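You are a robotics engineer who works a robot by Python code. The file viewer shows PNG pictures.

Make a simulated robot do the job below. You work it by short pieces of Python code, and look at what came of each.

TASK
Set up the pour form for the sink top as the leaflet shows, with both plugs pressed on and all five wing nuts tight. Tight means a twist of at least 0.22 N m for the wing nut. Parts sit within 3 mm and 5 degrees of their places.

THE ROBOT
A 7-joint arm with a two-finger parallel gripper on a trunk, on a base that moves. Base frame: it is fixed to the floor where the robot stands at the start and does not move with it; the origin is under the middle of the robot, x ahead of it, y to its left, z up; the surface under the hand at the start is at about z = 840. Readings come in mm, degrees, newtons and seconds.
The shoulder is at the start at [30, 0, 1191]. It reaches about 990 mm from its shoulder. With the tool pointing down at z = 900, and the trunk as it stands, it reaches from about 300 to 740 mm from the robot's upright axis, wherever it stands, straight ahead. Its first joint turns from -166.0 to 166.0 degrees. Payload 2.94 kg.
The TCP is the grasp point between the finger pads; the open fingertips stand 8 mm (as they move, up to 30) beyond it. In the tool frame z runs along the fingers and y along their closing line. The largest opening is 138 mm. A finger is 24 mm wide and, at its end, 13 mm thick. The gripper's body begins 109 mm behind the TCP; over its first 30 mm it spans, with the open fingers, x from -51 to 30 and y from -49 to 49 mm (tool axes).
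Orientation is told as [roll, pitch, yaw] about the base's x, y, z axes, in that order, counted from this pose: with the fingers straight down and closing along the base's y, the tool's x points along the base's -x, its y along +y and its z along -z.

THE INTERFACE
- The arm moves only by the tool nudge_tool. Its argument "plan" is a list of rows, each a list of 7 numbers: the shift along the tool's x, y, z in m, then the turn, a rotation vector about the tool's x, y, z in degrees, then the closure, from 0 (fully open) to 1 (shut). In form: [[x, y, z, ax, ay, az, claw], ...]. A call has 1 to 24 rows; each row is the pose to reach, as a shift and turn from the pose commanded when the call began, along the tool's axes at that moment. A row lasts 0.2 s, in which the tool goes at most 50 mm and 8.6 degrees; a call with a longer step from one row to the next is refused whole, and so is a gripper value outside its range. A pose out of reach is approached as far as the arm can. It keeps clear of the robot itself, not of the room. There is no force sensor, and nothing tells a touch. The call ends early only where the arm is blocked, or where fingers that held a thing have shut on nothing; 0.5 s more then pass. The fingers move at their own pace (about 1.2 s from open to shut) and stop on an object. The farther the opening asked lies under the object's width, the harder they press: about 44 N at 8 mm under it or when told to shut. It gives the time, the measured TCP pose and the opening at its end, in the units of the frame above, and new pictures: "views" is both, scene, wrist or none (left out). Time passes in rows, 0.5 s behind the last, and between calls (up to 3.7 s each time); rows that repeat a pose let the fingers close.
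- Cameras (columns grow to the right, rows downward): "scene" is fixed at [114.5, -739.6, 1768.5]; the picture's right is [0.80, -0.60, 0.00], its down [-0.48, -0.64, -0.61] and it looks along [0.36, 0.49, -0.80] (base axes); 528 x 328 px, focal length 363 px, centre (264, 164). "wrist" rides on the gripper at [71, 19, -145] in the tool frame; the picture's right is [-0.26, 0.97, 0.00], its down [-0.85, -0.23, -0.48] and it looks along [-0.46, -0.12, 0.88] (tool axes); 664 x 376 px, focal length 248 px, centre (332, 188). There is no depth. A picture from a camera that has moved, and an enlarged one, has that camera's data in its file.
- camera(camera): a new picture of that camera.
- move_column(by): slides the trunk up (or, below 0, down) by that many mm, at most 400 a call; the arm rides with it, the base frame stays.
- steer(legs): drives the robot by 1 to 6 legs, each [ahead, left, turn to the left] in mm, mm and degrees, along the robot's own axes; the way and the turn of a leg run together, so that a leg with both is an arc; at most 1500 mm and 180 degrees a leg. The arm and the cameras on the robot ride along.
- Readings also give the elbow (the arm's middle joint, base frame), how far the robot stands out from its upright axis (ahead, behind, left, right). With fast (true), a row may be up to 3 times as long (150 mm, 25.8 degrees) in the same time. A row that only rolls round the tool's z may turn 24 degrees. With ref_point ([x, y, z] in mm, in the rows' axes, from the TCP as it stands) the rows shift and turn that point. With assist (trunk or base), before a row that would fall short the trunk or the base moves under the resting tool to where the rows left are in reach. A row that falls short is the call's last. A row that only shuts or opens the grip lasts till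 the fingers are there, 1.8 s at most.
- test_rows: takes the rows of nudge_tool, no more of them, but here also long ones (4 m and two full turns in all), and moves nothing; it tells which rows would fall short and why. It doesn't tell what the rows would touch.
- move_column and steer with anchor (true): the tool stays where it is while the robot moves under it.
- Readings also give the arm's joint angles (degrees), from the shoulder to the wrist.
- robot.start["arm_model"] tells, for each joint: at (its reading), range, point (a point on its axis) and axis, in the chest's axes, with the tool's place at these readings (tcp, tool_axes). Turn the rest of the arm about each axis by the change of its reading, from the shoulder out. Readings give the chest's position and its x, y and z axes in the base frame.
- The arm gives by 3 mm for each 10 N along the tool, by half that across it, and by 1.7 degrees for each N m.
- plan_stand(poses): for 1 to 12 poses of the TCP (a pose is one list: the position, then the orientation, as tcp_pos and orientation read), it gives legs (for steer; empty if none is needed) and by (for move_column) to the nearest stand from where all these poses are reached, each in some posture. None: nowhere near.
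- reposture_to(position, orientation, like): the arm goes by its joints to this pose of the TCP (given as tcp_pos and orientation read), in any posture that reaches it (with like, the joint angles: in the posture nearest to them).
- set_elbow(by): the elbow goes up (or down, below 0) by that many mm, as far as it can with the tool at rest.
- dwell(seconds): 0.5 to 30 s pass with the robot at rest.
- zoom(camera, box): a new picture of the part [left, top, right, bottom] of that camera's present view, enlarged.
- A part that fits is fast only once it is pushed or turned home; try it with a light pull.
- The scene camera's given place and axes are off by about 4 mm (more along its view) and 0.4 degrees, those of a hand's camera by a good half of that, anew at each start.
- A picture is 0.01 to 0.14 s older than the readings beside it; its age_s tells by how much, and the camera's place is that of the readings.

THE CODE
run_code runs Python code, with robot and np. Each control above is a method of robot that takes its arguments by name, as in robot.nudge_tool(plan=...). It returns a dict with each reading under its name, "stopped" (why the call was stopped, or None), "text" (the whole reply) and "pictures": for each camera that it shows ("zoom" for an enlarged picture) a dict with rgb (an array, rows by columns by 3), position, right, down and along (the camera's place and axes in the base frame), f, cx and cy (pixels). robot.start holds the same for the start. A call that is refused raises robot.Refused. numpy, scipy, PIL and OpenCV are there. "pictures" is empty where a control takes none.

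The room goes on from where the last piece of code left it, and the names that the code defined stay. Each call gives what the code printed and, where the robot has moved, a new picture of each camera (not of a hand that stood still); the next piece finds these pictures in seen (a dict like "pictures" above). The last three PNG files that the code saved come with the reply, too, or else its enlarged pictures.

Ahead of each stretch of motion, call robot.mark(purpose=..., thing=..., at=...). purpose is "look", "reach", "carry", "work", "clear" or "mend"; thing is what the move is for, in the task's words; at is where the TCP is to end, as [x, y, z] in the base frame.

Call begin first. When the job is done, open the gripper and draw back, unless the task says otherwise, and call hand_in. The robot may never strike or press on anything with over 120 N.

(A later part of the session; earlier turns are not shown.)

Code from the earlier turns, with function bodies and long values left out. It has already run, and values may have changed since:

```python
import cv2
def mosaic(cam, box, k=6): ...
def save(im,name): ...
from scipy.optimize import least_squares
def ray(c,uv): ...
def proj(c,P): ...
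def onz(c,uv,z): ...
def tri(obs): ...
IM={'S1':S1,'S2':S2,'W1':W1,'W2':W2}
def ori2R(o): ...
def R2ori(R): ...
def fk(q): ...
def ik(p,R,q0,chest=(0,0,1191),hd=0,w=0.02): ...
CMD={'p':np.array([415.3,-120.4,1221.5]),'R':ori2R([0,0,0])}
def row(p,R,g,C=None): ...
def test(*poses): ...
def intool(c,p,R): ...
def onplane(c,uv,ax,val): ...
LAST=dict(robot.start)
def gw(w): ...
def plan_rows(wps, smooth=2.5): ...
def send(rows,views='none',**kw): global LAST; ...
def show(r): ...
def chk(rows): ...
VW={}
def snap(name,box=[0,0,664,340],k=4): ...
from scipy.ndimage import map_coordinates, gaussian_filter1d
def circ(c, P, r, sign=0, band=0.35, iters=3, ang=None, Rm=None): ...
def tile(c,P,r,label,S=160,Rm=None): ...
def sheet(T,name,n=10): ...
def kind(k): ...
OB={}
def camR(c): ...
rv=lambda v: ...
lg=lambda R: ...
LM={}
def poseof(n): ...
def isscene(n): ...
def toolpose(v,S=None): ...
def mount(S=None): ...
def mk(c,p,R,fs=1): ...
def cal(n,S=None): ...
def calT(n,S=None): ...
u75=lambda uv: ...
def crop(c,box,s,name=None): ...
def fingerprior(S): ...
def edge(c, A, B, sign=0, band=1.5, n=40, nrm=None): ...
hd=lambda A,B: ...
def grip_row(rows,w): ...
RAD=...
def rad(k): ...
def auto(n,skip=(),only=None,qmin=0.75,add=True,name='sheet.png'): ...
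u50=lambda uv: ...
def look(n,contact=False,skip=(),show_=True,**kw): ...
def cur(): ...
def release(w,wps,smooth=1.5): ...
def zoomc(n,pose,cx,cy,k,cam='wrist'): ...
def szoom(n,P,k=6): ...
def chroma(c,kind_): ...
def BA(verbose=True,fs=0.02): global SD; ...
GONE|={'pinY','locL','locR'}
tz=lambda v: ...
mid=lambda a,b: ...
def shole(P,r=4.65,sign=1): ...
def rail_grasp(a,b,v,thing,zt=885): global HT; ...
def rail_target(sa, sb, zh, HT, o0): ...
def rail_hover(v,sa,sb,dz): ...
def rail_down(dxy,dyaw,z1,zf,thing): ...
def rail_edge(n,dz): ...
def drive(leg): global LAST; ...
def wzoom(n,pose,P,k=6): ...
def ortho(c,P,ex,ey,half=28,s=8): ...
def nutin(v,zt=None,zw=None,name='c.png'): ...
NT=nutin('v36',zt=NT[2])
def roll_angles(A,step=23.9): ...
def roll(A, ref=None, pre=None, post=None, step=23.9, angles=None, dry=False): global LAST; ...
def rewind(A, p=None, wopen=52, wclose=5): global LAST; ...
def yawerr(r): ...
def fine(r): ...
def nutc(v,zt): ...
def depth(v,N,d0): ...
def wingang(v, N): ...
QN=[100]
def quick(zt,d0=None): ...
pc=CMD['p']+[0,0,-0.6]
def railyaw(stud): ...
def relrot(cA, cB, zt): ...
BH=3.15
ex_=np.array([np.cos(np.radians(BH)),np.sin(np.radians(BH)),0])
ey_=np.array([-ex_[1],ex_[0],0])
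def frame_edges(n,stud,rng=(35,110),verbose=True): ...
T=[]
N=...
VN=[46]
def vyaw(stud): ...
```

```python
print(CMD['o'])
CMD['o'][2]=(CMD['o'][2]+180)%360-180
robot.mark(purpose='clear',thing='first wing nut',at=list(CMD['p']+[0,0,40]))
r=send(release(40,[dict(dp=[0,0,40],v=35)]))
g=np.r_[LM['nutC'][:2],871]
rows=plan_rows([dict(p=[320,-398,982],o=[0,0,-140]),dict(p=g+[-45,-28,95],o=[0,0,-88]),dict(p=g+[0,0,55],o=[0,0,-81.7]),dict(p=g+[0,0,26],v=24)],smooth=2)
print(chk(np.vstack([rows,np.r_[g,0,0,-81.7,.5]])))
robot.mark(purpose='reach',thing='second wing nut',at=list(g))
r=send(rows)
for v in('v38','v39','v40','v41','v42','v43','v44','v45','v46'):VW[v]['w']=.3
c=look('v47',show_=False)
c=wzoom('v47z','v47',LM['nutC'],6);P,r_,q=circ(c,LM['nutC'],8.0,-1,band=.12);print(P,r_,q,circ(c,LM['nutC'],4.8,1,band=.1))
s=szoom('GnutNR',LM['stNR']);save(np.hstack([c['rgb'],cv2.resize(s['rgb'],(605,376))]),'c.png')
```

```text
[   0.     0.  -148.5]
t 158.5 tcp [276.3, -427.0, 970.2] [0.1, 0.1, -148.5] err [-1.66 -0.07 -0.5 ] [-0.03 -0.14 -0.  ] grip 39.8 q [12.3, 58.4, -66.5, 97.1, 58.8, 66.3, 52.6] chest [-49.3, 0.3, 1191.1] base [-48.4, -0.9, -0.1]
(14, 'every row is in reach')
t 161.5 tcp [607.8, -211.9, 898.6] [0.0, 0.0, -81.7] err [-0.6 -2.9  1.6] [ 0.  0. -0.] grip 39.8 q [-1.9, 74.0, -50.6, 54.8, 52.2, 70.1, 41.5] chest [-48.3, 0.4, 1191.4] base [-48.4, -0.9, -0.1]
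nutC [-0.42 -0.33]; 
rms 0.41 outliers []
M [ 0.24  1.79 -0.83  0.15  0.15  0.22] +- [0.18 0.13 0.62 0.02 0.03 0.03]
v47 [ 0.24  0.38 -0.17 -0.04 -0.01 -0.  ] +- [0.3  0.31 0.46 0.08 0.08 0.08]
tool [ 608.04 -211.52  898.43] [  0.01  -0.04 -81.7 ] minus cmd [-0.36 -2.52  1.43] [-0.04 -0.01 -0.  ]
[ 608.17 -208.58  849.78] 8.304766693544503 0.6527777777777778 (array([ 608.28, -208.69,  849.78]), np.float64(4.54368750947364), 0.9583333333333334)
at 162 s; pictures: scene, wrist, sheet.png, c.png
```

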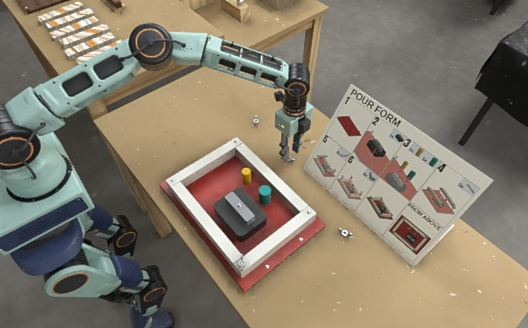

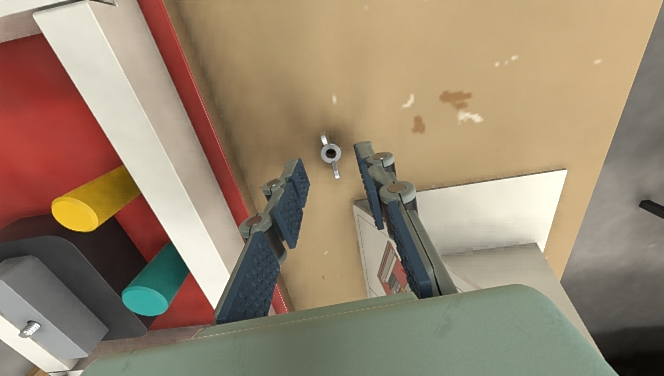

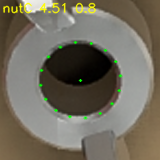

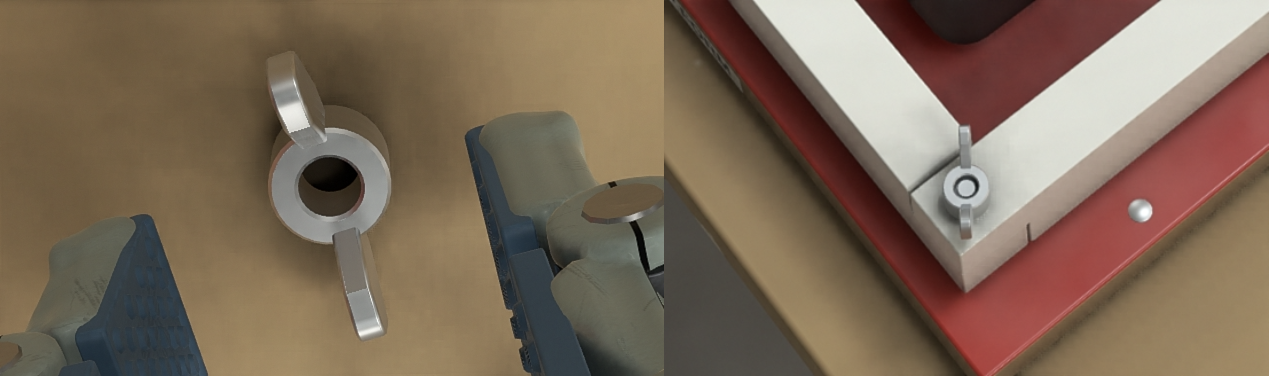

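```python
from scipy.optimize import minimize
def ringscore(ct,G,C,r,ang):
    th=np.radians(ang);D=np.c_[np.cos(th),np.sin(th),0*th];sm=lambda rr:map_coordinates(G,proj(ct,C+rr*D).T[::-1],order=1,mode='nearest')
    return np.mean(np.sqrt(np.abs(sm(r-.09)-sm(r+.09))+.5))
AALL=np.arange(0,360,4.);AOUT=np.r_[np.arange(30,160,3.),np.arange(200,335,3.)]
RINGS=[[8.02,0,AOUT],[4.84,0,AALL],[8.5,.5,AOUT],[4.2,.65,AALL]]
def nutc(v,zt):
    ct=calT(v+'z');G=cv2.GaussianBlur(ct['gray'],(0,0),.6)
    f=lambda x:-sum(ringscore(ct,G,np.array([x[0],x[1],zt+d]),r,a) for r,d,a in RINGS)
    gr=[(f((x,y)),x,y) for x in np.arange(-3,3.01,.15) for y in np.arange(-.45,.46,.15)];b=min(gr)
    s=minimize(f,b[1:],method='Nelder-Mead',options=dict(initial_simplex=np.array(b[1:])+[[0,0],[.06,0],[0,.06]],xatol=.003,fatol=1e-3));return np.r_[s.x,zt]
for v,zt,th in(('v38',21.41,360),('v39',18.46,360),('v40',18.46,720),('v41',19.37,720),('v42',19.37,1080),('v43',20.9,1440),('v44',22,1700),('q101',22,1756),('q102',22,1778),('q103',22,1800),('q104',22.3,1800),('q105',22.3,1822),('v45',22.6,1825),('q107',22.6,1832)):
    N=nutc(v,zt);d=depth(v,N,2+(1823-th)/288);print(v,N,np.round(d,2),'seat depth',round(d[1]-(1823-th)/288,2))
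def nut_pick(k,v,thing,zt=870.6):
    global NT
    p,R=toolpose(list(VW)[-1]);g=np.r_[LM[k][:2],zt]-0.8*(p-CMD['p'])
    robot.mark(purpose='reach',thing=thing,at=list(g))
    r=send(grip_row(plan_rows([dict(p=g,g=gw(34),v=12)],smooth=2),5));GONE.add(k)
    look(v,True,show_=False);N=nutin(v,zw=LM[k][2]);NT=nutc(v,N[2]);print('NT',NT,wingang(v,NT),'moved',toolpose(v)[0]+toolpose(v)[1]@NT-LM[k])
    return 15.5<r['grip_width']<17.6 and not r['stopped'] and 19.5<NT[2]<24
if nut_pick('nutC','v48','second wing nut'):
    o=[0,0,107];tp=LM['stC']+[0,0,5+11]-ori2R(o)@NT;print(tp)
    rows=plan_rows([dict(dp=[-4,2,45],o=[0,0,-64],v=22,w=8.55),dict(p=[560,-215,985],o=[0,0,-5],w=8.55),dict(p=tp+[6,2,20],o=[0,0,92],w=8.55),dict(p=tp,o=o,v=12,w=8.55)],smooth=1.8)
    ck=chk(rows);print(ck)
    if ck[1].startswith('every'):
        robot.mark(purpose='carry',thing='second wing nut',at=list(tp-[0,0,8]))
        r=send(rows);GONE.add('stC')
        c=look('v49',True)
        nutin('v49',zt=NT[2]);NT=nutc('v49',NT[2]);p,R=toolpose('v49');print(NT,'stud - nut foot',LM['stC']-(p+R@(NT+[0,0,11])))
```

```text
v38 [-1.49 -0.1  21.41] [ 5.1   6.86 -0.  ] seat depth 1.78
v39 [-0.04 -0.06 18.46] [ 6.13  6.86 -0.03] seat depth 1.78
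v40 [-0.03 -0.07 18.46] [ 5.3   5.61 -0.  ] seat depth 1.78
v41 [-0.56 -0.16 19.37] [ 5.4   5.65 -0.  ] seat depth 1.82
v42 [-0.52 -0.16 19.37] [ 4.4   4.58 -0.  ] seat depth 2.0
v43 [-0.37 -0.06 20.9 ] [5.72 3.19 0.03] seat depth 1.86
v44 [ 0.81 -0.01 22.  ] [ 6.19  2.17 -0.  ] seat depth 1.74
q101 [ 0.8  -0.01 22.  ] [5.63 2.03 0.03] seat depth 1.8
q102 [ 0.8   0.01 22.  ] [ 5.66  1.94 -0.  ] seat depth 1.78
q103 [ 0.79 -0.01 22.  ] [ 7.53  1.9  -0.  ] seat depth 1.82
q104 [ 0.72  0.08 22.3 ] [ 6.58  2.   -0.  ] seat depth 1.92
q105 [ 0.73  0.07 22.3 ] [ 6.44  1.86 -0.  ] seat depth 1.86
v45 [ 0.31  0.08 22.6 ] [ 6.24  1.89 -0.03] seat depth 1.9
q107 [ 0.2   0.02 22.6 ] [ 6.04  1.93 -0.03] seat depth 1.96
t 163.4 tcp [607.7, -207.5, 870.1] [0.1, 0.0, -81.7] err [-0.9  -0.68  0.64] [ 0.01 -0.1  -0.  ] grip 16.9 q [-2.4, 76.6, -50.9, 54.8, 54.3, 68.4, 41.0] chest [-49.3, -0.1, 1188.2] base [-48.4, -0.9, -0.1]

rms 0.41 outliers []
M [ 0.23  1.79 -0.83  0.15  0.15  0.22] +- [0.18 0.13 0.62 0.02 0.03 0.03]
v48 [ 0.23 -0.27 -0.43 -0.    0.02  0.02] +- [0.54 0.54 0.54 0.08 0.08 0.08]
tool [ 607.93 -207.77  869.67] [  0.08   0.   -81.68] minus cmd [-0.67 -0.95  0.22] [ 0.01 -0.08  0.02]
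nut in tool [-1.55 -0.09 19.89] 7.995 0.67 [-1.53 -0.05 19.89] 4.863 0.89 world [ 608.1  -209.31  849.78]
NT [-1.54 -0.06 19.89] (np.float64(-3.5), np.float32(12.2)) moved [-0.18 -0.46 -0.  ]
[ 360.34 -298.06  966.89]
(24, 'every row is in reach')
t 168.7 tcp [360.5, -298.6, 968.1] [-0.1, 0.1, 106.8] err [ 0.16 -0.54  1.21] [-0.07 -0.12 -0.2 ] grip 16.9 q [21.4, 34.1, -21.5, 105.6, 17.4, 43.5, -159.0] chest [-49.4, 0.4, 1190.5] base [-48.4, -0.9, -0.1]

rms 0.41 outliers []
M [ 0.22  1.79 -0.83  0.15  0.15  0.22] +- [0.18 0.13 0.62 0.02 0.03 0.03]
v49 [-0.69  0.69  0.07 -0.05  0.03 -0.02] +- [0.56 0.55 0.53 0.08 0.08 0.08]
tool [ 359.81 -297.91  968.17] [ -0.06   0.14 106.78] minus cmd [-0.53  0.15  1.29] [-0.12 -0.1  -0.22]
nut in tool [-1.57 -0.08 19.89] 7.99 0.57 [-1.57 -0.04 19.89] 4.861 0.67 world [ 359.47 -296.43  948.28]
[-1.59 -0.04 19.89] stud - nut foot [ 0.5  -0.13 -6.28]
at 169 s; pictures: scene, wrist, sheet.png, v.png, c.png
```

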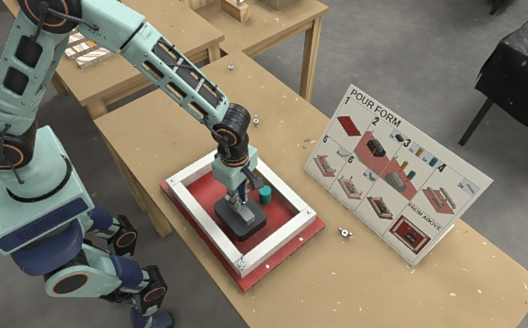

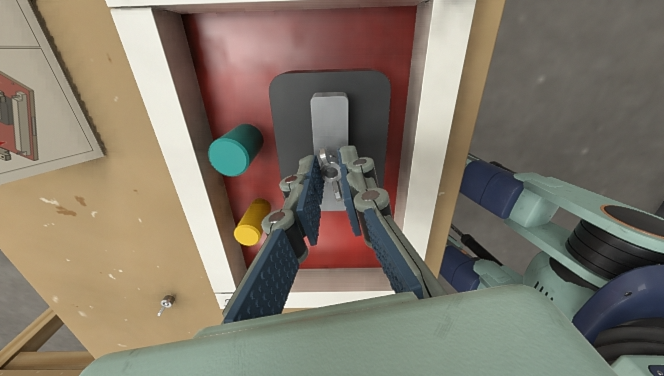

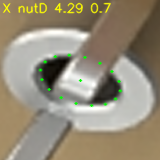

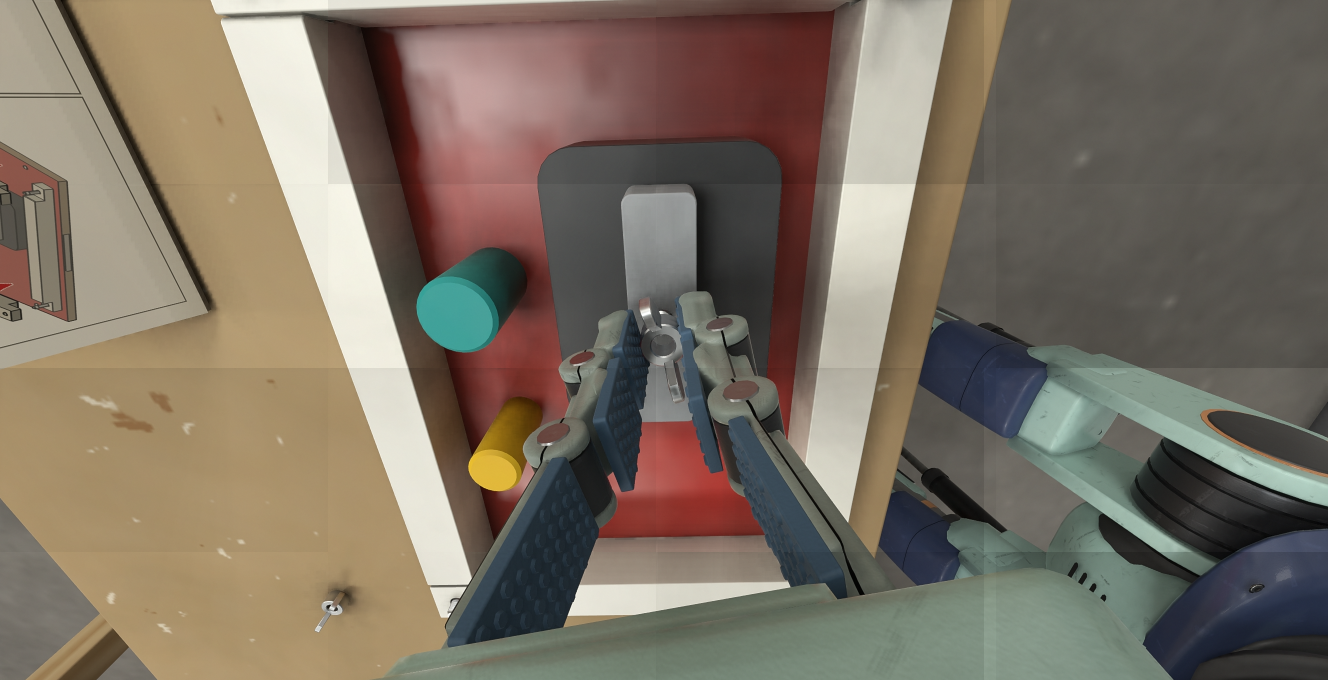

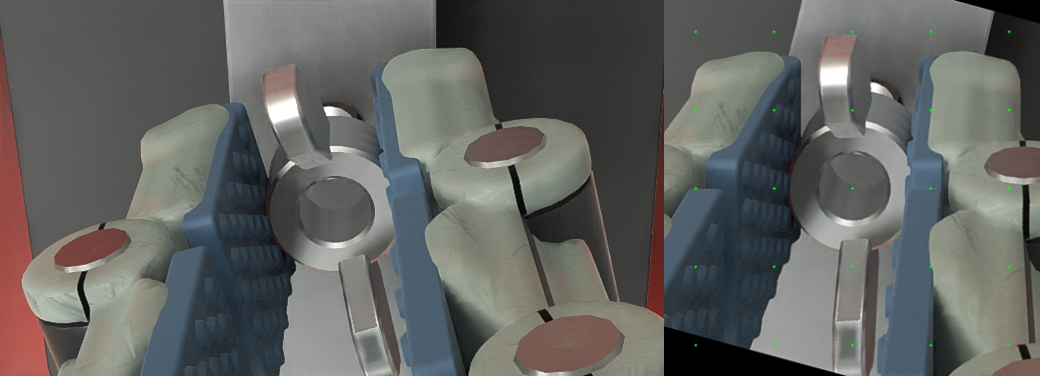

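```python
RAD['yel']=11.55;RAD['teal']=15.5
LM['teal2']=LM['pinT']+[0,0,40];LM['yel2']=LM['pinY']+[0,0,40]
for v in('v20','v25','v28','v32','v33','v47','v49'):
    print(v,end=' ');auto(v,only=['teal2','yel2'],qmin=.7)
for key in OB:
    if key[0] in('teal2','yel2'):OB[key]=(OB[key][0],.6)
BA(False);print(LM['teal2']-LM['pinT'],LM['yel2']-LM['pinY'])
p,R=toolpose('v49');print(NT,'stud - nut foot',LM['stC']-(p+R@(NT+[0,0,11])))
```

```text
v20 teal2 [ 0.25 -0.13]; yel2 [ 0.46 -0.12]; 
v25 teal2 [ 0.1  -0.01]; yel2 [ 0.16 -0.1 ]; 
v28 teal2 [ 0.09 -0.06]; yel2 [ 0.11 -0.14]; 
v32 teal2 [ 0.08 -0.02]; yel2 [-0.02 -0.1 ]; 
v33 teal2 [-0.13 -0.08]; 
v47 
v49 teal2 [0.96 0.14]; yel2 [0.97 0.27]; 
rms 0.41 outliers []
M [ 0.24  1.79 -0.76  0.15  0.14  0.22] +- [0.17 0.13 0.61 0.02 0.03 0.03]
v49 [-1.3   0.66 -0.17 -0.06  0.06 -0.01] +- [0.26 0.31 0.4  0.08 0.08 0.07]
[ 0.07 -0.04 40.03] [ 0.09 -0.1  40.09]
[-1.59 -0.04 19.89] stud - nut foot [ 1.17 -0.08 -6.08]
at 169 s; pictures: sheet.png
```

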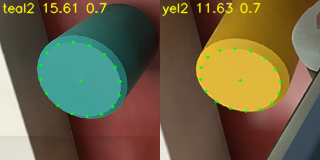

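```python
def nut_set(stud,d,v,thing):
    global NT
    xy=CMD['p'][:2]+d[:2];z0=CMD['p'][2];zf=z0+d[2]-5.0
    robot.mark(purpose='carry',thing=thing,at=[*xy,zf])
    r=send(plan_rows([dict(p=[*xy,z0-3],v=4),dict(p=[*xy,zf],v=3.5)],smooth=1))
    look(v,True,show_=False);VW[v]['w']=.5;nutin(v,zt=NT[2]);N=nutc(v,NT[2]);p,R=toolpose(v);e=LM[stud]-(p+R@(N+[0,0,11]));print('stud - nut foot',e,'shift in hand',N-NT,depth(v,N,8.1))
    ok=np.linalg.norm(N-NT)<.4 and e[2]>2.2 and np.linalg.norm(e[:2])<1.2;NT=N;return ok
def measure(zt,d0):
    QN[0]+=1;v='q%d'%QN[0];z=dict(robot.zoom(camera='wrist',box=[331-664/12,169-376/12,331+664/12,169+376/12])['pictures']['zoom']);IM[v+'z']=z
    N=nutc(v,zt);a=wingang(v,N);d=depth(v,N,d0)
    print('  ',v,'nut',N,'wing',float(a[0]),round(float(a[1]),1),'yaw err',round(yawerr(LAST),2),'depth',np.round(d,2),'to seat',round((d[1]-1.82)*288))
    save(np.hstack([z['rgb'],tile(calT(v+'z'),N+[0,d[2],d[1]],3.0,v,S=376)]),'c.png');return N,float(a[0]),d[1]
if nut_set('stC',np.array([1.25,-0.05,-6.1]),'v50','second wing nut'):
    robot.mark(purpose='work',thing='second wing nut',at=list(CMD['p']))
    r=roll(360,ref=NT*[1,1,0])
    if r:N,a,d=measure(NT[2],6.85)
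```

```text
t 169.8 tcp [361.4, -297.5, 959.6] [0.0, 0.2, 106.7] err [-0.19  0.61  3.81] [-0.19 -0.06 -0.3 ] grip 16.9 q [21.6, 35.1, -21.0, 105.5, 17.7, 42.4, -159.0] chest [-49.7, 0.5, 1190.6] base [-48.4, -0.9, -0.1]

rms 0.42 outliers []
M [ 0.23  1.8  -0.76  0.15  0.14  0.22] +- [0.17 0.13 0.61 0.02 0.03 0.03]
v50 [-1.28  0.4  -0.18  0.   -0.03 -0.02] +- [0.59 0.54 0.53 0.08 0.08 0.08]
tool [ 360.12 -297.1   959.42] [ -0.03   0.2  106.68] minus cmd [-1.47  1.01  3.64] [-0.19 -0.09 -0.32]
nut in tool [-1.48 -0.03 19.89] 8.0 0.61 [-1.45 -0.01 19.89] 4.855 0.68 world [ 359.75 -295.74  939.53]
stud - nut foot [ 0.26 -0.78  2.43] shift in hand [0.09 0.07 0.  ] (np.float32(5.8882685), np.float64(8.119999999999973), np.float64(-0.03000000000000025))
t 173.6 tcp [361.9, -298.2, 958.8] [-0.2, 0.1, 106.8] err [ 0.31 -0.09  3.01] [-0.04 -0.22 -0.2 ] grip 16.9 q [-13.0, 70.9, -80.7, 105.6, 73.8, 76.3, 164.1] chest [-49.6, 0.4, 1190.6] base [-48.4, -0.9, -0.1]
   q108 nut [-1.48 -0.01 19.89] wing -3.0 13.5 yaw err -0.2 depth [ 5.56  7.01 -0.03] to seat 1495
at 174 s; pictures: scene, wrist, sheet.png, c.png
```

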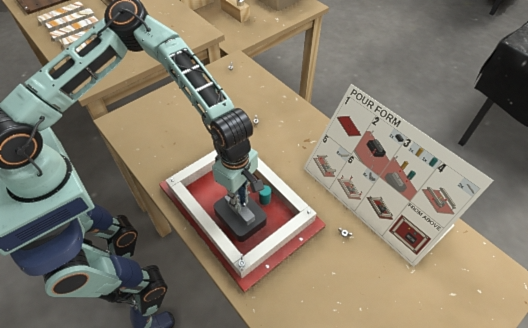

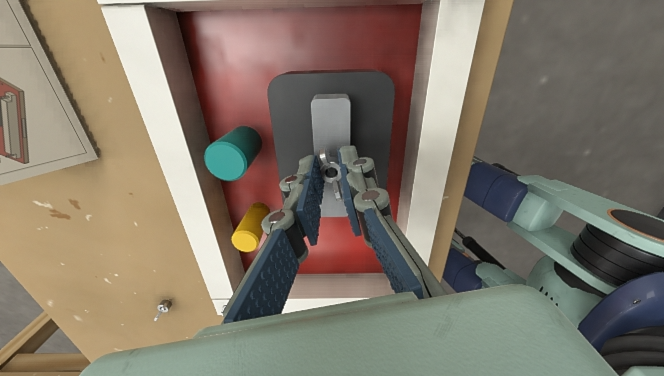

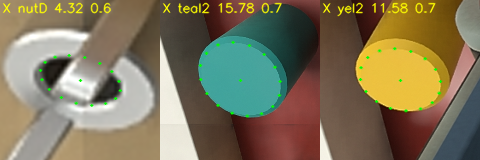

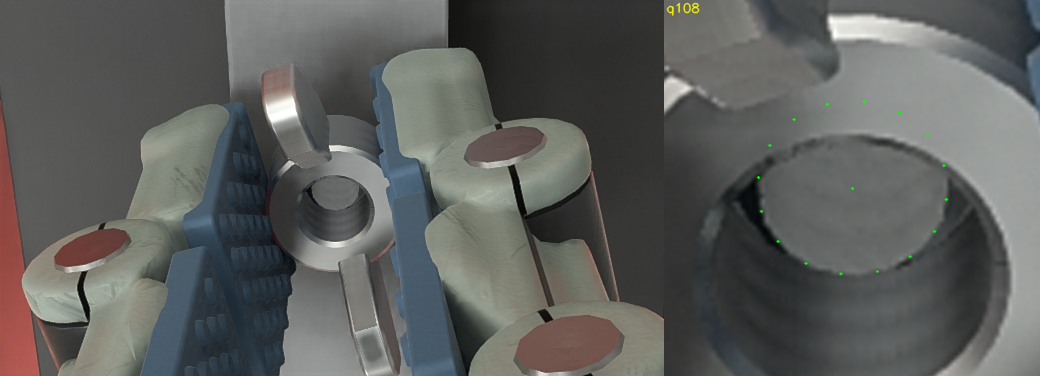

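```python
def fine(r): return r is not None and not r['stopped'] and 15.8<r['grip_width']<17.6 and abs(yawerr(r))<.8
def run_down(pc,d,n,thing,ztf=22.3):
    robot.mark(purpose='work',thing=thing,at=list(pc))
    for i in range(n):
        r=rewind(360,pc if i==0 else None)
        if not fine(r):return None
        zt=ztf-(d-1.82);N,a,d1=measure(zt,d)
        if abs(N[0])>1.6 or abs(a)>8:return None
        r=roll(360,ref=N*[1,1,0] if abs(N[0])>.9 else None)
        if not fine(r):return None
        d-=1.25;N,a,d1=measure(zt,d)
        if abs(a)>8:return None
    return d1
pc=CMD['p']+CMD['R']@(N*[1,1,0]);pc[2]=954.3
d=run_down(pc,6.95,3,'second wing nut');print(d)
```

```text
t 178.9 tcp [360.6, -295.9, 955.1] [0.3, 0.1, 107.1] err [-0.57  0.8   0.8 ] [-0.18  0.26  0.1 ] grip 16.9 q [20.7, 35.7, -22.0, 105.7, 18.7, 42.2, -160.0] chest [-49.4, 0.4, 1190.9] base [-48.4, -0.9, -0.1]
   q109 nut [-0.32  0.02 17.17] wing -3.0 14.2 yaw err 0.1 depth [ 6.19  6.83 -0.03] to seat 1443
t 182.7 tcp [360.1, -297.1, 954.3] [0.0, 0.2, 106.5] err [-1.07 -0.4   0.  ] [-0.19 -0.06 -0.5 ] grip 16.9 q [-13.2, 71.2, -80.3, 106.0, 74.1, 75.8, 164.3] chest [-49.0, -0.5, 1191.4] base [-48.4, -0.9, -0.1]
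   q110 nut [-0.3  -0.01 17.17] wing -3.25 14.1 yaw err -0.5 depth [ 5.59  5.72 -0.  ] to seat 1123
t 188.0 tcp [360.8, -297.2, 956.3] [-0.1, -0.2, 106.9] err [-0.37 -0.5   2.  ] [ 0.22 -0.04 -0.1 ] grip 16.9 q [21.0, 35.6, -21.9, 105.7, 19.0, 42.4, -160.5] chest [-48.9, -0.1, 1191.0] base [-48.4, -0.9, -0.1]
   q111 nut [ 0.18  0.   18.42] wing -2.75 15.5 yaw err -0.1 depth [ 5.76  5.7  -0.03] to seat 1117
t 191.8 tcp [359.3, -296.8, 953.8] [0.1, -0.1, 106.8] err [-1.87 -0.1  -0.5 ] [ 0.07  0.12 -0.2 ] grip 16.9 q [-13.2, 71.7, -80.7, 105.7, 74.3, 76.6, 164.1] chest [-48.9, -0.4, 1191.3] base [-48.4, -0.9, -0.1]
   q112 nut [ 0.24  0.03 18.42] wing -3.0 14.9 yaw err -0.2 depth [ 6.07  4.51 -0.  ] to seat 775
t 197.3 tcp [359.3, -296.1, 954.9] [0.2, 0.1, 107.1] err [-1.87  0.6   0.6 ] [-0.15  0.16  0.1 ] grip 16.9 q [21.0, 35.6, -21.6, 105.8, 18.3, 42.1, -159.7] chest [-48.7, -0.0, 1191.4] base [-48.4, -0.9, -0.1]
   q113 nut [ 0.23  0.01 19.67] wing -2.5 14.9 yaw err 0.1 depth [ 6.69  4.51 -0.03] to seat 775
t 201.1 tcp [360.7, -298.0, 953.1] [-0.2, 0.0, 106.6] err [-0.47 -1.3  -1.2 ] [ 0.06 -0.19 -0.4 ] grip 16.9 q [-13.1, 71.0, -80.2, 105.9, 74.0, 75.9, 164.2] chest [-48.8, -0.2, 1191.1] base [-48.4, -0.9, -0.1]
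   q114 nut [ 0.24 -0.01 19.67] wing -2.75 15.1 yaw err -0.4 depth [6.47 3.14 0.03] to seat 380
3.1400000000000015
at 201 s; pictures: scene, wrist, c.png
```

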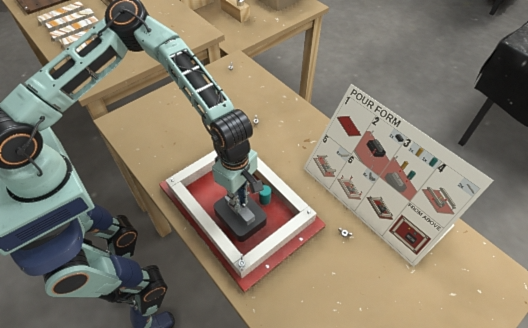

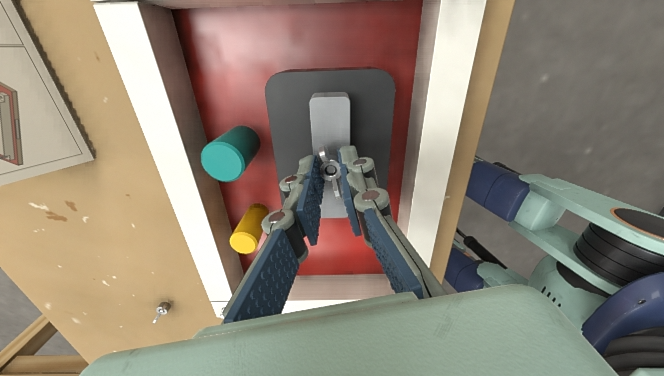

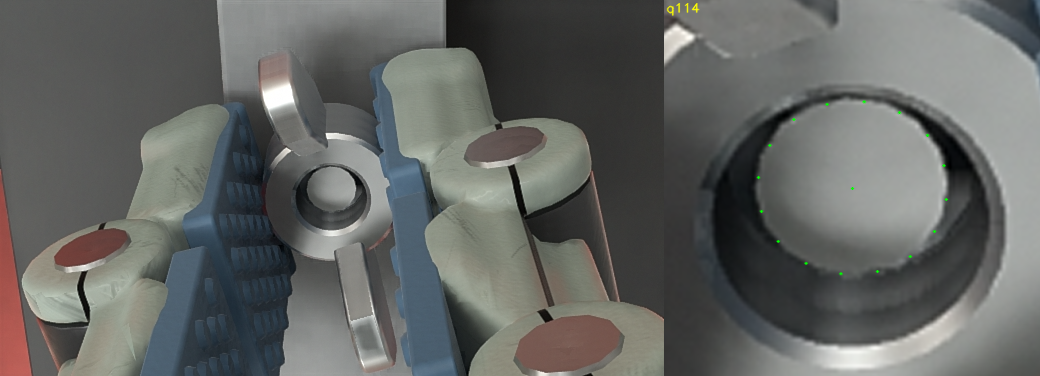

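```python
def vyaw(stud,N,d):
    V=mosaic('wrist',[0,0,664,340],3);IM['tmp']=V;ct=calT('tmp');R=ori2R(LAST['orientation']);p=LM[stud]+[0,0,d]-R@N;p[2]=(p[2]+LAST['tcp_pos'][2])/2
    c=mk(ct,p+R@ct['position'],R@np.c_[ct['right'],ct['down'],ct['along']]);H,W=c['gray'].shape;out={}
    for a,b in(('stNR','stNL'),('stFR','stFL'),('stNR','stFR'),('stNL','stFL')):
        A=LM[a]-[0,0,9.3];L=np.linalg.norm(LM[b]-LM[a]);dd=(LM[b]-LM[a])/L
        for s_ in(1,-1):
            m=s_*np.array([-dd[1],dd[0],0]);t=np.arange(22,L-22,2.);P=A+14.8*m+t[:,None]*dd;rr=np.linspace(-2.2,2.2,111)
            uv=proj(c,P[:,None,:]+rr[None,:,None]*m);ok=(uv[...,0].min(1)>3)&(uv[...,1].min(1)>3)&(uv[...,0].max(1)<W-3)&(uv[...,1].max(1)<H-3)&((P-c['position'])@c['along']>50)
            prof=map_coordinates(c['gray'],[uv[...,1],uv[...,0]],order=1,mode='nearest');g=-gaussian_filter1d(prof,3,axis=1,order=1,mode='nearest');o=rr[g.argmax(1)]
            ok&=(prof[:,:8].mean(1)>140)&(g.max(1)>1.2)
            if ok.sum()<20:continue
            s=least_squares(lambda x:x[0]+x[1]*(t[ok]-t[ok].mean())/100-o[ok],[np.median(o[ok]),0],loss='cauchy',f_scale=.06);inl=np.abs(s.fun)<.12
            if inl.sum()<20:continue
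            out[a[2:]+b[2:]+'+-'[s_<0]]=(round(float(yawerr(LAST)-np.degrees(s.x[1]/100)*s_),2),int(inl.sum()))
    w=np.array([v[1]**2 for v in out.values()]);y=(np.array([v[0] for v in out.values()])@w)/w.sum() if len(w) else np.nan
    print('   vision yaw err',round(y,2),'reading',round(yawerr(LAST),2),out);return y
robot.mark(purpose='work',thing='second wing nut',at=list(pc))
r=rewind(360)
if fine(r):r=roll(180)
if fine(r):
    N,a,d=measure(21.0,2.55);yb=vyaw('stC',N,d)
    r=rewind(180)
if fine(r):
    N,a,d=measure(21.6,2.55)
    r=roll(175);N,a,d=measure(21.6,1.95);y0=vyaw('stC',N,d)
```

```text
t 206.4 tcp [359.7, -296.7, 954.5] [-0.1, -0.2, 107.0] err [-1.47 -0.    0.2 ] [ 0.22 -0.04 -0.  ] grip 16.9 q [21.7, 35.5, -21.0, 105.7, 18.2, 42.2, -159.8] chest [-48.9, -0.0, 1191.2] base [-48.4, -0.9, -0.1]
t 208.6 tcp [359.8, -296.9, 953.7] [0.0, -0.1, -73.5] err [-1.37 -0.2  -0.6 ] [-0.1  -0.03 -0.5 ] grip 16.9 q [-5.0, 51.3, -59.8, 105.8, 53.7, 56.6, -5.3] chest [-49.3, 0.2, 1189.5] base [-48.5, -0.9, -0.1]
   q115 nut [ 0.44 -0.08 21.  ] wing -3.25 13.0 yaw err -0.5 depth [ 7.36  2.53 -0.  ] to seat 204
   vision yaw err -0.34 reading -0.5 {'NRNL+': (-0.42, 104), 'NRNL-': (-0.37, 101), 'FRFL+': (-0.26, 96), 'FRFL-': (-0.29, 102), 'NRFR+': (-0.28, 32), 'NRFR-': (-0.27, 29)}
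t 212.3 tcp [359.7, -295.7, 954.9] [0.0, -0.2, 106.9] err [-1.47  1.    0.6 ] [ 0.19  0.06 -0.1 ] grip 16.9 q [21.4, 35.4, -21.3, 105.8, 18.5, 42.2, -159.8] chest [-49.5, 0.4, 1189.8] base [-48.4, -0.9, -0.1]
   q116 nut [ 0.79 -0.05 21.6 ] wing -2.25 15.0 yaw err -0.1 depth [6.9  2.59 0.03] to seat 222
t 214.5 tcp [360.2, -297.5, 954.7] [0.1, 0.0, -68.2] err [-0.97 -0.8   0.4 ] [ 0.04 -0.09 -0.2 ] grip 16.9 q [-4.5, 50.9, -59.1, 105.7, 53.3, 56.3, -10.4] chest [-49.4, 0.4, 1190.0] base [-48.4, -0.9, -0.1]
   q117 nut [ 0.86 -0.03 21.6 ] wing -3.25 13.0 yaw err -0.2 depth [ 9.16  1.85 -0.  ] to seat 9
   vision yaw err -0.0 reading -0.2 {'NRNL+': (-0.12, 102), 'NRNL-': (-0.07, 100), 'FRFL+': (0.08, 96), 'FRFL-': (0.08, 106), 'NRFR+': (0.0, 29), 'NRFR-': (0.2, 29)}
at 214 s; pictures: scene, wrist, c.png
```

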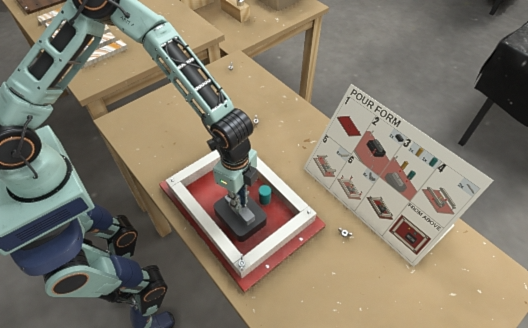

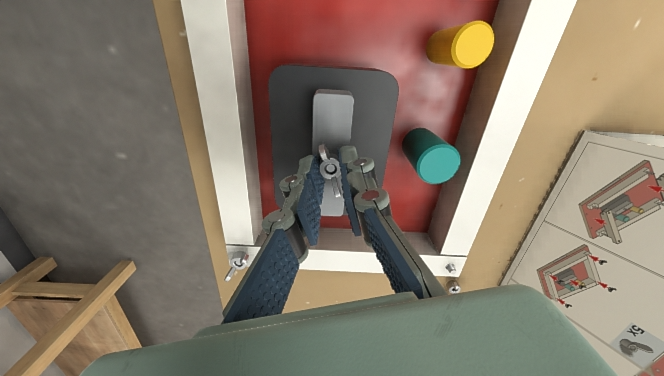

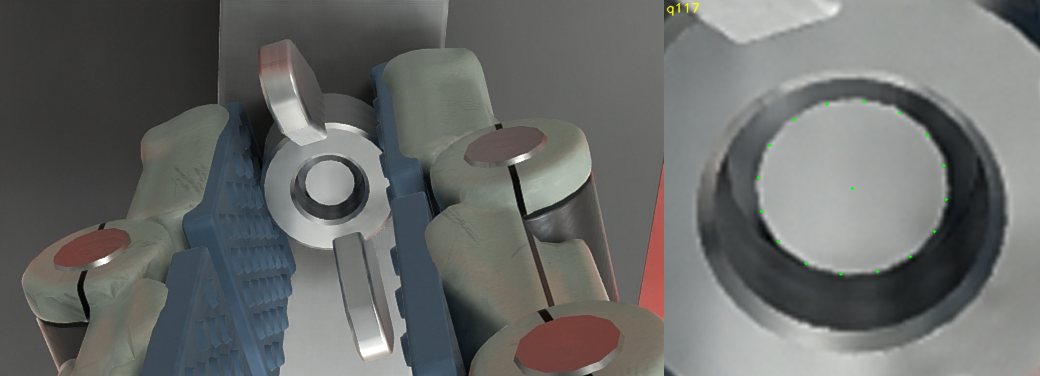

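```python
def wingang(v,N):
    ct=calT(v+'z');G=cv2.GaussianBlur(ct['gray'],(0,0),.8);best=None
    rr=np.r_[np.linspace(7.5,12.5,12),np.linspace(13.5,17,8)];hh=np.interp(rr,[6.5,13.2,17],[0,10,11])
    r2=np.linspace(13.5,17.5,10);h2=np.interp(r2,[6.5,13.2,17],[0,10,11])
    for a in np.arange(-35,35,.25):
        Rz=rv([0,0,a]);sc=0
        for x,h in((-rr,hh),(r2,h2)):
            for s in(1,-1):
                sm=lambda y:map_coordinates(G,proj(ct,N+np.c_[x,np.full_like(x,y),-h]@Rz.T).T[::-1],order=1,mode='nearest')
                sc+=np.mean(np.sqrt(np.abs(sm(s*1.35)-sm(s*1.85))))
        if best is None or sc>best[0]:best=(sc,a)
    return float(best[1]),round(float(best[0]),1)
print([(v,wingang(v,nutc(v,z))) for v,z in(('q104',22.3),('q105',22.3),('v45',22.6),('v46',22.6),('q107',22.6),('q117',21.6))])
robot.mark(purpose='work',thing='second wing nut',at=list(pc))
r=roll(42);N,a,d=measure(21.6,1.85);y=vyaw('stC',N,d)
```

```text
[('q104', (-1.0, 29.9)), ('q105', (-1.0, 25.9)), ('v45', (-21.75, 19.2)), ('v46', (-24.0, 18.5)), ('q107', (-24.5, 17.4)), ('q117', (-3.0, 29.6))]
t 215.9 tcp [361.2, -296.6, 953.9] [0.0, 0.2, -109.5] err [ 0.03  0.1  -0.4 ] [ 0.19 -0.07  0.5 ] grip 15.8 q [-8.2, 56.5, -66.2, 105.9, 60.3, 61.8, 26.8] chest [-48.7, -0.2, 1190.2] base [-48.4, -0.9, -0.1]
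   q118 nut [-1.06 -0.04 21.6 ] wing -22.0 25.5 yaw err 0.5 depth [5.8  1.87 0.03] to seat 14
   vision yaw err 0.45 reading 0.5 {'NRNL+': (0.38, 113), 'NRNL-': (0.42, 111), 'FRFL+': (0.55, 69), 'FRFL-': (0.54, 59), 'NRFR+': (0.44, 69), 'NRFR-': (0.57, 73)}
at 216 s; pictures: scene, wrist, c.png
```

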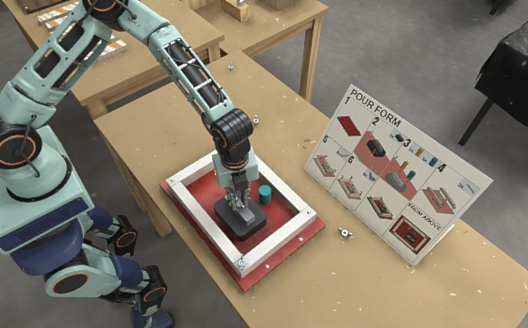

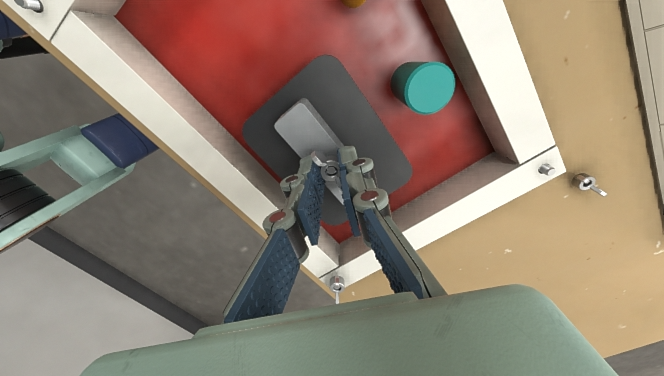

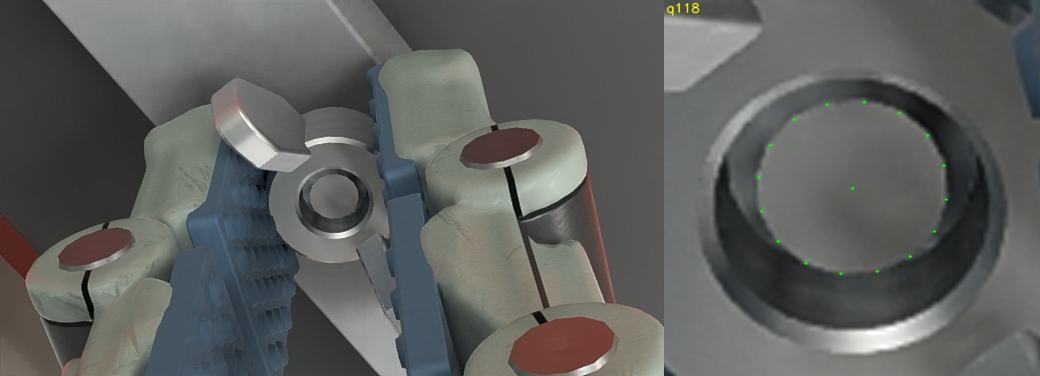

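```python
robot.mark(purpose='work',thing='second wing nut',at=list(pc))
r=roll(4);N,a,d=measure(21.6,1.85);y=vyaw('stC',N,d)
```

```text
t 216.5 tcp [361.2, -296.7, 954.0] [0.0, 0.1, -113.3] err [ 0.03 -0.   -0.3 ] [ 0.09 -0.04  0.7 ] grip 15.9 q [-8.5, 56.9, -66.6, 105.9, 60.6, 62.1, 30.5] chest [-48.7, -0.2, 1190.2] base [-48.4, -0.9, -0.1]
   q119 nut [-0.97 -0.02 21.6 ] wing -23.25 23.0 yaw err 0.7 depth [ 5.21  1.91 -0.  ] to seat 26
   vision yaw err 0.8 reading 0.7 {'NRNL+': (0.73, 112), 'NRNL-': (0.76, 113), 'FRFL+': (0.88, 67), 'FRFL-': (0.87, 54), 'NRFR+': (0.81, 67), 'NRFR-': (0.95, 71)}
at 216 s; pictures: scene, wrist, c.png
```

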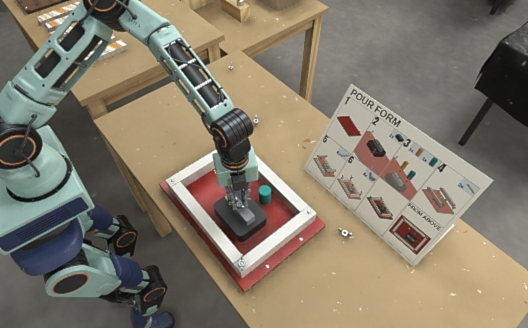

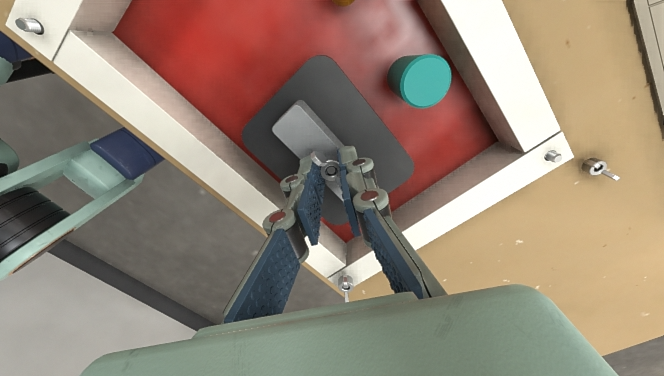

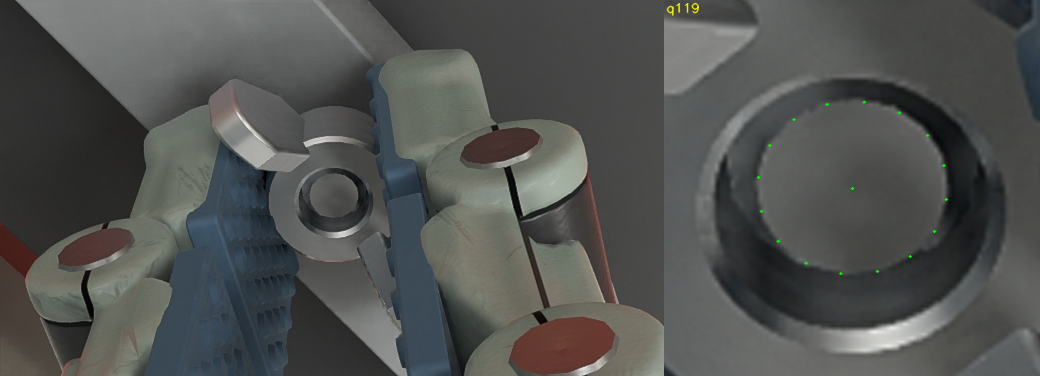

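```python
robot.mark(purpose='clear',thing='second wing nut',at=list(CMD['p']))
r=send(grip_row([],40));y=vyaw('stC',np.array([0,0,22.]),1.85);N,a,d=measure(21.8,1.85)
g=np.r_[LM['nutD'][:2],871]
rows=plan_rows([dict(dp=[0,0,42],v=32),dict(p=[385,-270,1003],o=[0,0,-100]),dict(p=g+[-60,-60,100],o=[0,0,15]),dict(p=g+[0,0,50],o=[0,0,51]),dict(p=g+[0,0,24],v=24)],smooth=1.5)
ck=chk(np.vstack([rows,np.r_[g,0,0,51,.5]]));print(ck,CMD['o'])
if ck[1].startswith('every'):
    if len(rows)>24:
        rows=plan_rows([dict(dp=[0,0,42],v=36),dict(p=[385,-270,1003],o=[0,0,-100],w=8.55),dict(p=g+[-60,-60,100],o=[0,0,15],w=8.55),dict(p=g+[0,0,50],o=[0,0,51],w=8.55),dict(p=g+[0,0,24],v=24)],smooth=1.5)
    robot.mark(purpose='reach',thing='third wing nut',at=list(g))
    r=send(rows)
    c=look('v51',show_=False)
    c=wzoom('v51z','v51',LM['nutD'],6);p,R=toolpose('v51');Nn=nutc('v51',p[2]-LM['nutD'][2]);print(Nn,p+R@Nn-LM['nutD'],wingang('v51',Nn))
    s=szoom('GnutC',LM['stC']);save(np.hstack([c['rgb'],cv2.resize(s['rgb'],(605,376))]),'c.png')
```

```text
t 217.8 tcp [360.3, -297.5, 955.3] [-0.1, 0.0, -114.4] err [-0.87 -0.8   1.  ] [ 0.04  0.09 -0.4 ] grip 40.1 q [-8.4, 57.1, -66.7, 105.7, 60.6, 62.3, 31.4] chest [-49.1, -0.2, 1190.3] base [-48.4, -0.9, -0.1]
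   vision yaw err -0.27 reading -0.4 {'NRNL+': (-0.31, 115), 'NRNL-': (-0.29, 118), 'FRFL+': (-0.2, 64), 'FRFL-': (-0.21, 51), 'NRFR+': (-0.28, 66), 'NRFR-': (-0.2, 74)}
   q120 nut [ 0.02 -0.03 21.8 ] wing -24.25 28.7 yaw err -0.4 depth [ 5.83  1.95 -0.  ] to seat 37
(26, 'every row is in reach') [   0.    0. -114.]
t 223.0 tcp [620.4, -11.9, 895.7] [-0.1, 0.2, 50.9] err [ 0.01 -1.34  0.7 ] [-0.22  0.05 -0.1 ] grip 40.1 q [-15.0, 65.0, -32.1, 63.4, 33.5, 60.1, -68.9] chest [-48.3, -0.3, 1190.6] base [-48.4, -0.9, -0.1]
nutD [ 0.15 -0.07]; 
rms 0.41 outliers []
M [ 0.25  1.79 -0.75  0.15  0.14  0.22] +- [0.17 0.12 0.61 0.02 0.03 0.03]
v51 [-0.04  0.26 -0.5   0.02 -0.04  0.01] +- [0.3  0.31 0.45 0.08 0.08 0.08]
tool [620.36 -11.64 895.2 ] [-0.12  0.16 50.91] minus cmd [-0.03 -1.08  0.2 ] [-0.2   0.01 -0.09]
[-0.84  0.37 45.42] [ 0.23 -0.4  -0.  ] (-2.0, 19.6)
at 223 s; pictures: scene, wrist, sheet.png, c.png
```

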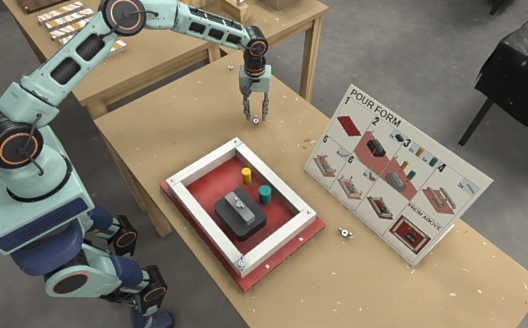

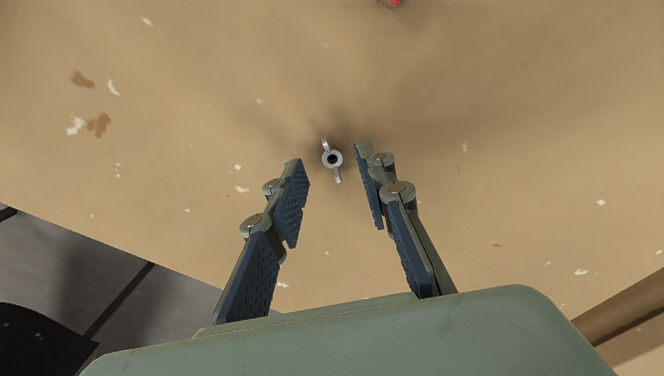

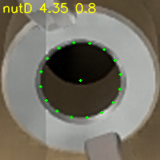

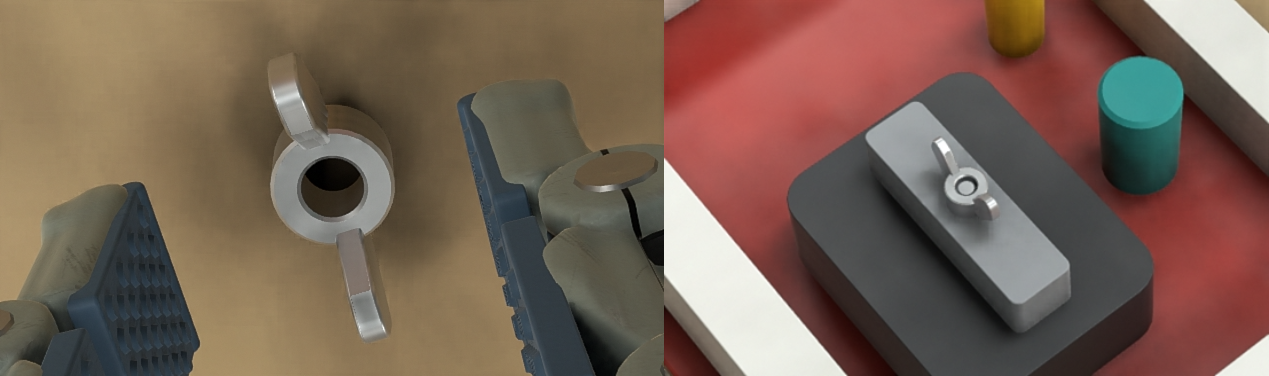

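```python
def can_stroke(rows,A=360):
    x=rows[-1];idx=np.unique(np.linspace(0,len(rows)-1,8).round().astype(int));L=[rows[i] for i in idx]
    L+=[np.r_[x[:3]-[0,0,12],0,0,x[5]-a,x[6]] for a in np.linspace(0,A,16)]
    return robot.test_rows(plan=[row(y[:3],ori2R(y[3:6]),y[6]) for y in L])['text']
if nut_pick('nutD','v52','third wing nut'):
    def pathD(yaw):
        o=[0,0,yaw];tp=LM['stNL']+[0,0,5+11]-ori2R(o)@NT
        return tp,plan_rows([dict(dp=[-4,0,40],v=25),dict(p=[560,-15,968],o=[0,0,64]),dict(p=tp+[12,3,22],o=[0,0,yaw-5]),dict(p=tp,o=o,v=13)],smooth=2)
    for yaw in(120,125,130,135,140):print(yaw,can_stroke(pathD(yaw)[1]))
```

```text
t 225.0 tcp [620.4, -8.4, 871.1] [-0.1, 0.2, 50.8] err [0.01 1.25 0.66] [-0.22  0.05 -0.2 ] grip 16.8 q [-14.8, 67.2, -31.1, 62.9, 33.8, 58.2, -68.7] chest [-48.3, -0.3, 1190.6] base [-48.4, -0.9, -0.1]

rms 0.41 outliers []
M [ 0.24  1.79 -0.75  0.15  0.14  0.22] +- [0.17 0.12 0.61 0.02 0.03 0.03]
v52 [ 0.15  0.19 -0.42 -0.02  0.01  0.02] +- [0.54 0.54 0.54 0.08 0.08 0.08]
tool [620.55  -8.21 870.68] [-0.1   0.22 50.82] minus cmd [0.16 1.44 0.24] [-0.24  0.06 -0.18]
nut in tool [ 1.22 -0.02 20.9 ] 8.064 0.74 [ 1.31 -0.03 20.9 ] 4.87 1.0 world [619.77  -9.25 849.79]
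NT [ 1.31 -0.04 20.9 ] (-3.5, 25.9) moved [-0.63  1.18  0.01]
120 every row is in reach
125 every row is in reach
130 every row is in reach
135 every row is in reach
140 every row is in reach
at 225 s; pictures: scene, wrist, c.png
```

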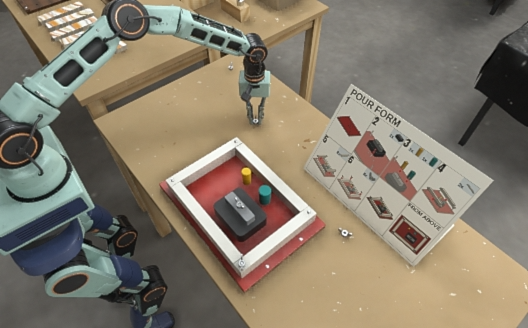

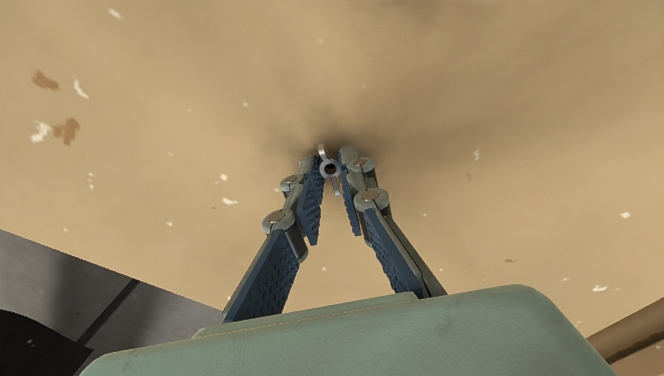

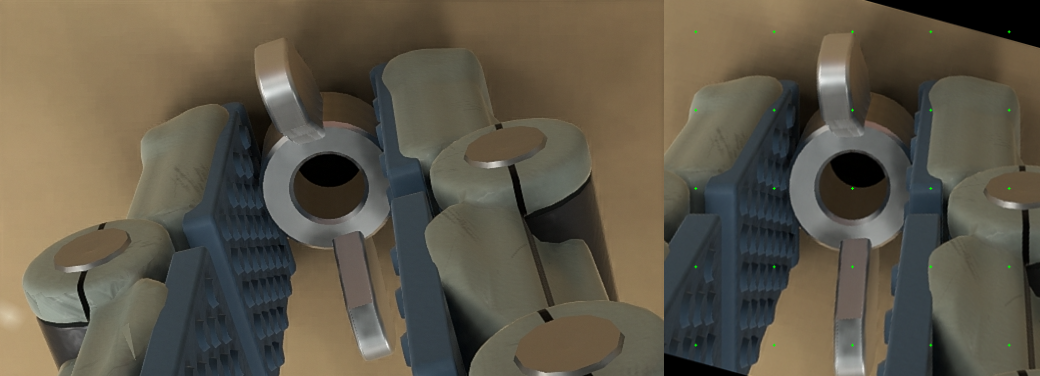

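```python
tp,rows=pathD(128)
robot.mark(purpose='carry',thing='third wing nut',at=list(tp-[0,0,8]))
r=send(rows);GONE.add('stNL')
c=look('v53',True)
nutin('v53',zt=NT[2]);NT=nutc('v53',NT[2]);p,R=toolpose('v53');dd=LM['stNL']-(p+R@(NT+[0,0,11]));print(NT,'stud - nut foot',dd)
print(frame_edges('v53','stNL'));print([frame_edges(v,'stNL') for v in('v29','v30','v31')])
```

```text
t 228.5 tcp [258.6, -96.1, 944.6] [0.1, -0.1, 127.7] err [ 0.42 -0.38  0.67] [ 0.02  0.14 -0.3 ] grip 16.8 q [0.3, 16.5, -19.8, 142.2, 14.2, 23.0, -160.0] chest [-48.4, -0.6, 1190.5] base [-48.4, -0.9, -0.1]

rms 0.42 outliers []
M [ 0.21  1.79 -0.75  0.15  0.14  0.22] +- [0.17 0.12 0.61 0.02 0.03 0.03]
v53 [-1.14  1.12  0.1  -0.02 -0.04 -0.02] +- [0.58 0.58 0.53 0.08 0.08 0.08]
tool [257.46 -94.98 944.7 ] [  0.08  -0.06 127.68] minus cmd [-0.72  0.75  0.77] [ 0.    0.1  -0.32]
nut in tool [ 1.29 -0.03 20.9 ] 8.022 0.53 [ 1.33 -0.01 20.9 ] 4.855 0.74 world [258.24 -95.97 923.79]
[ 1.3  -0.03 20.9 ] stud - nut foot [ 0.8  -0.74 -5.77]
{'short-out': (0.04, 79, -0.94), 'short-in': (0.03, 85, 1.13), 'long-out': (-0.0, 47, 0.76), 'long-in': (-0.03, 40, 1.02)}
[{'short-out': (0.02, 48, 0.75), 'short-in': (0.01, 69, 0.89), 'long-out': (-0.07, 15, -0.08), 'long-in': (-0.03, 75, 0.13)}, {'short-out': (-0.09, 65, -0.25), 'short-in': (-0.05, 78, 0.5)}, {'short-out': (0.05, 62, -0.53), 'short-in': (0.06, 73, 0.7)}]
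at 228 s; pictures: scene, wrist, sheet.png, v.png, c.png
```

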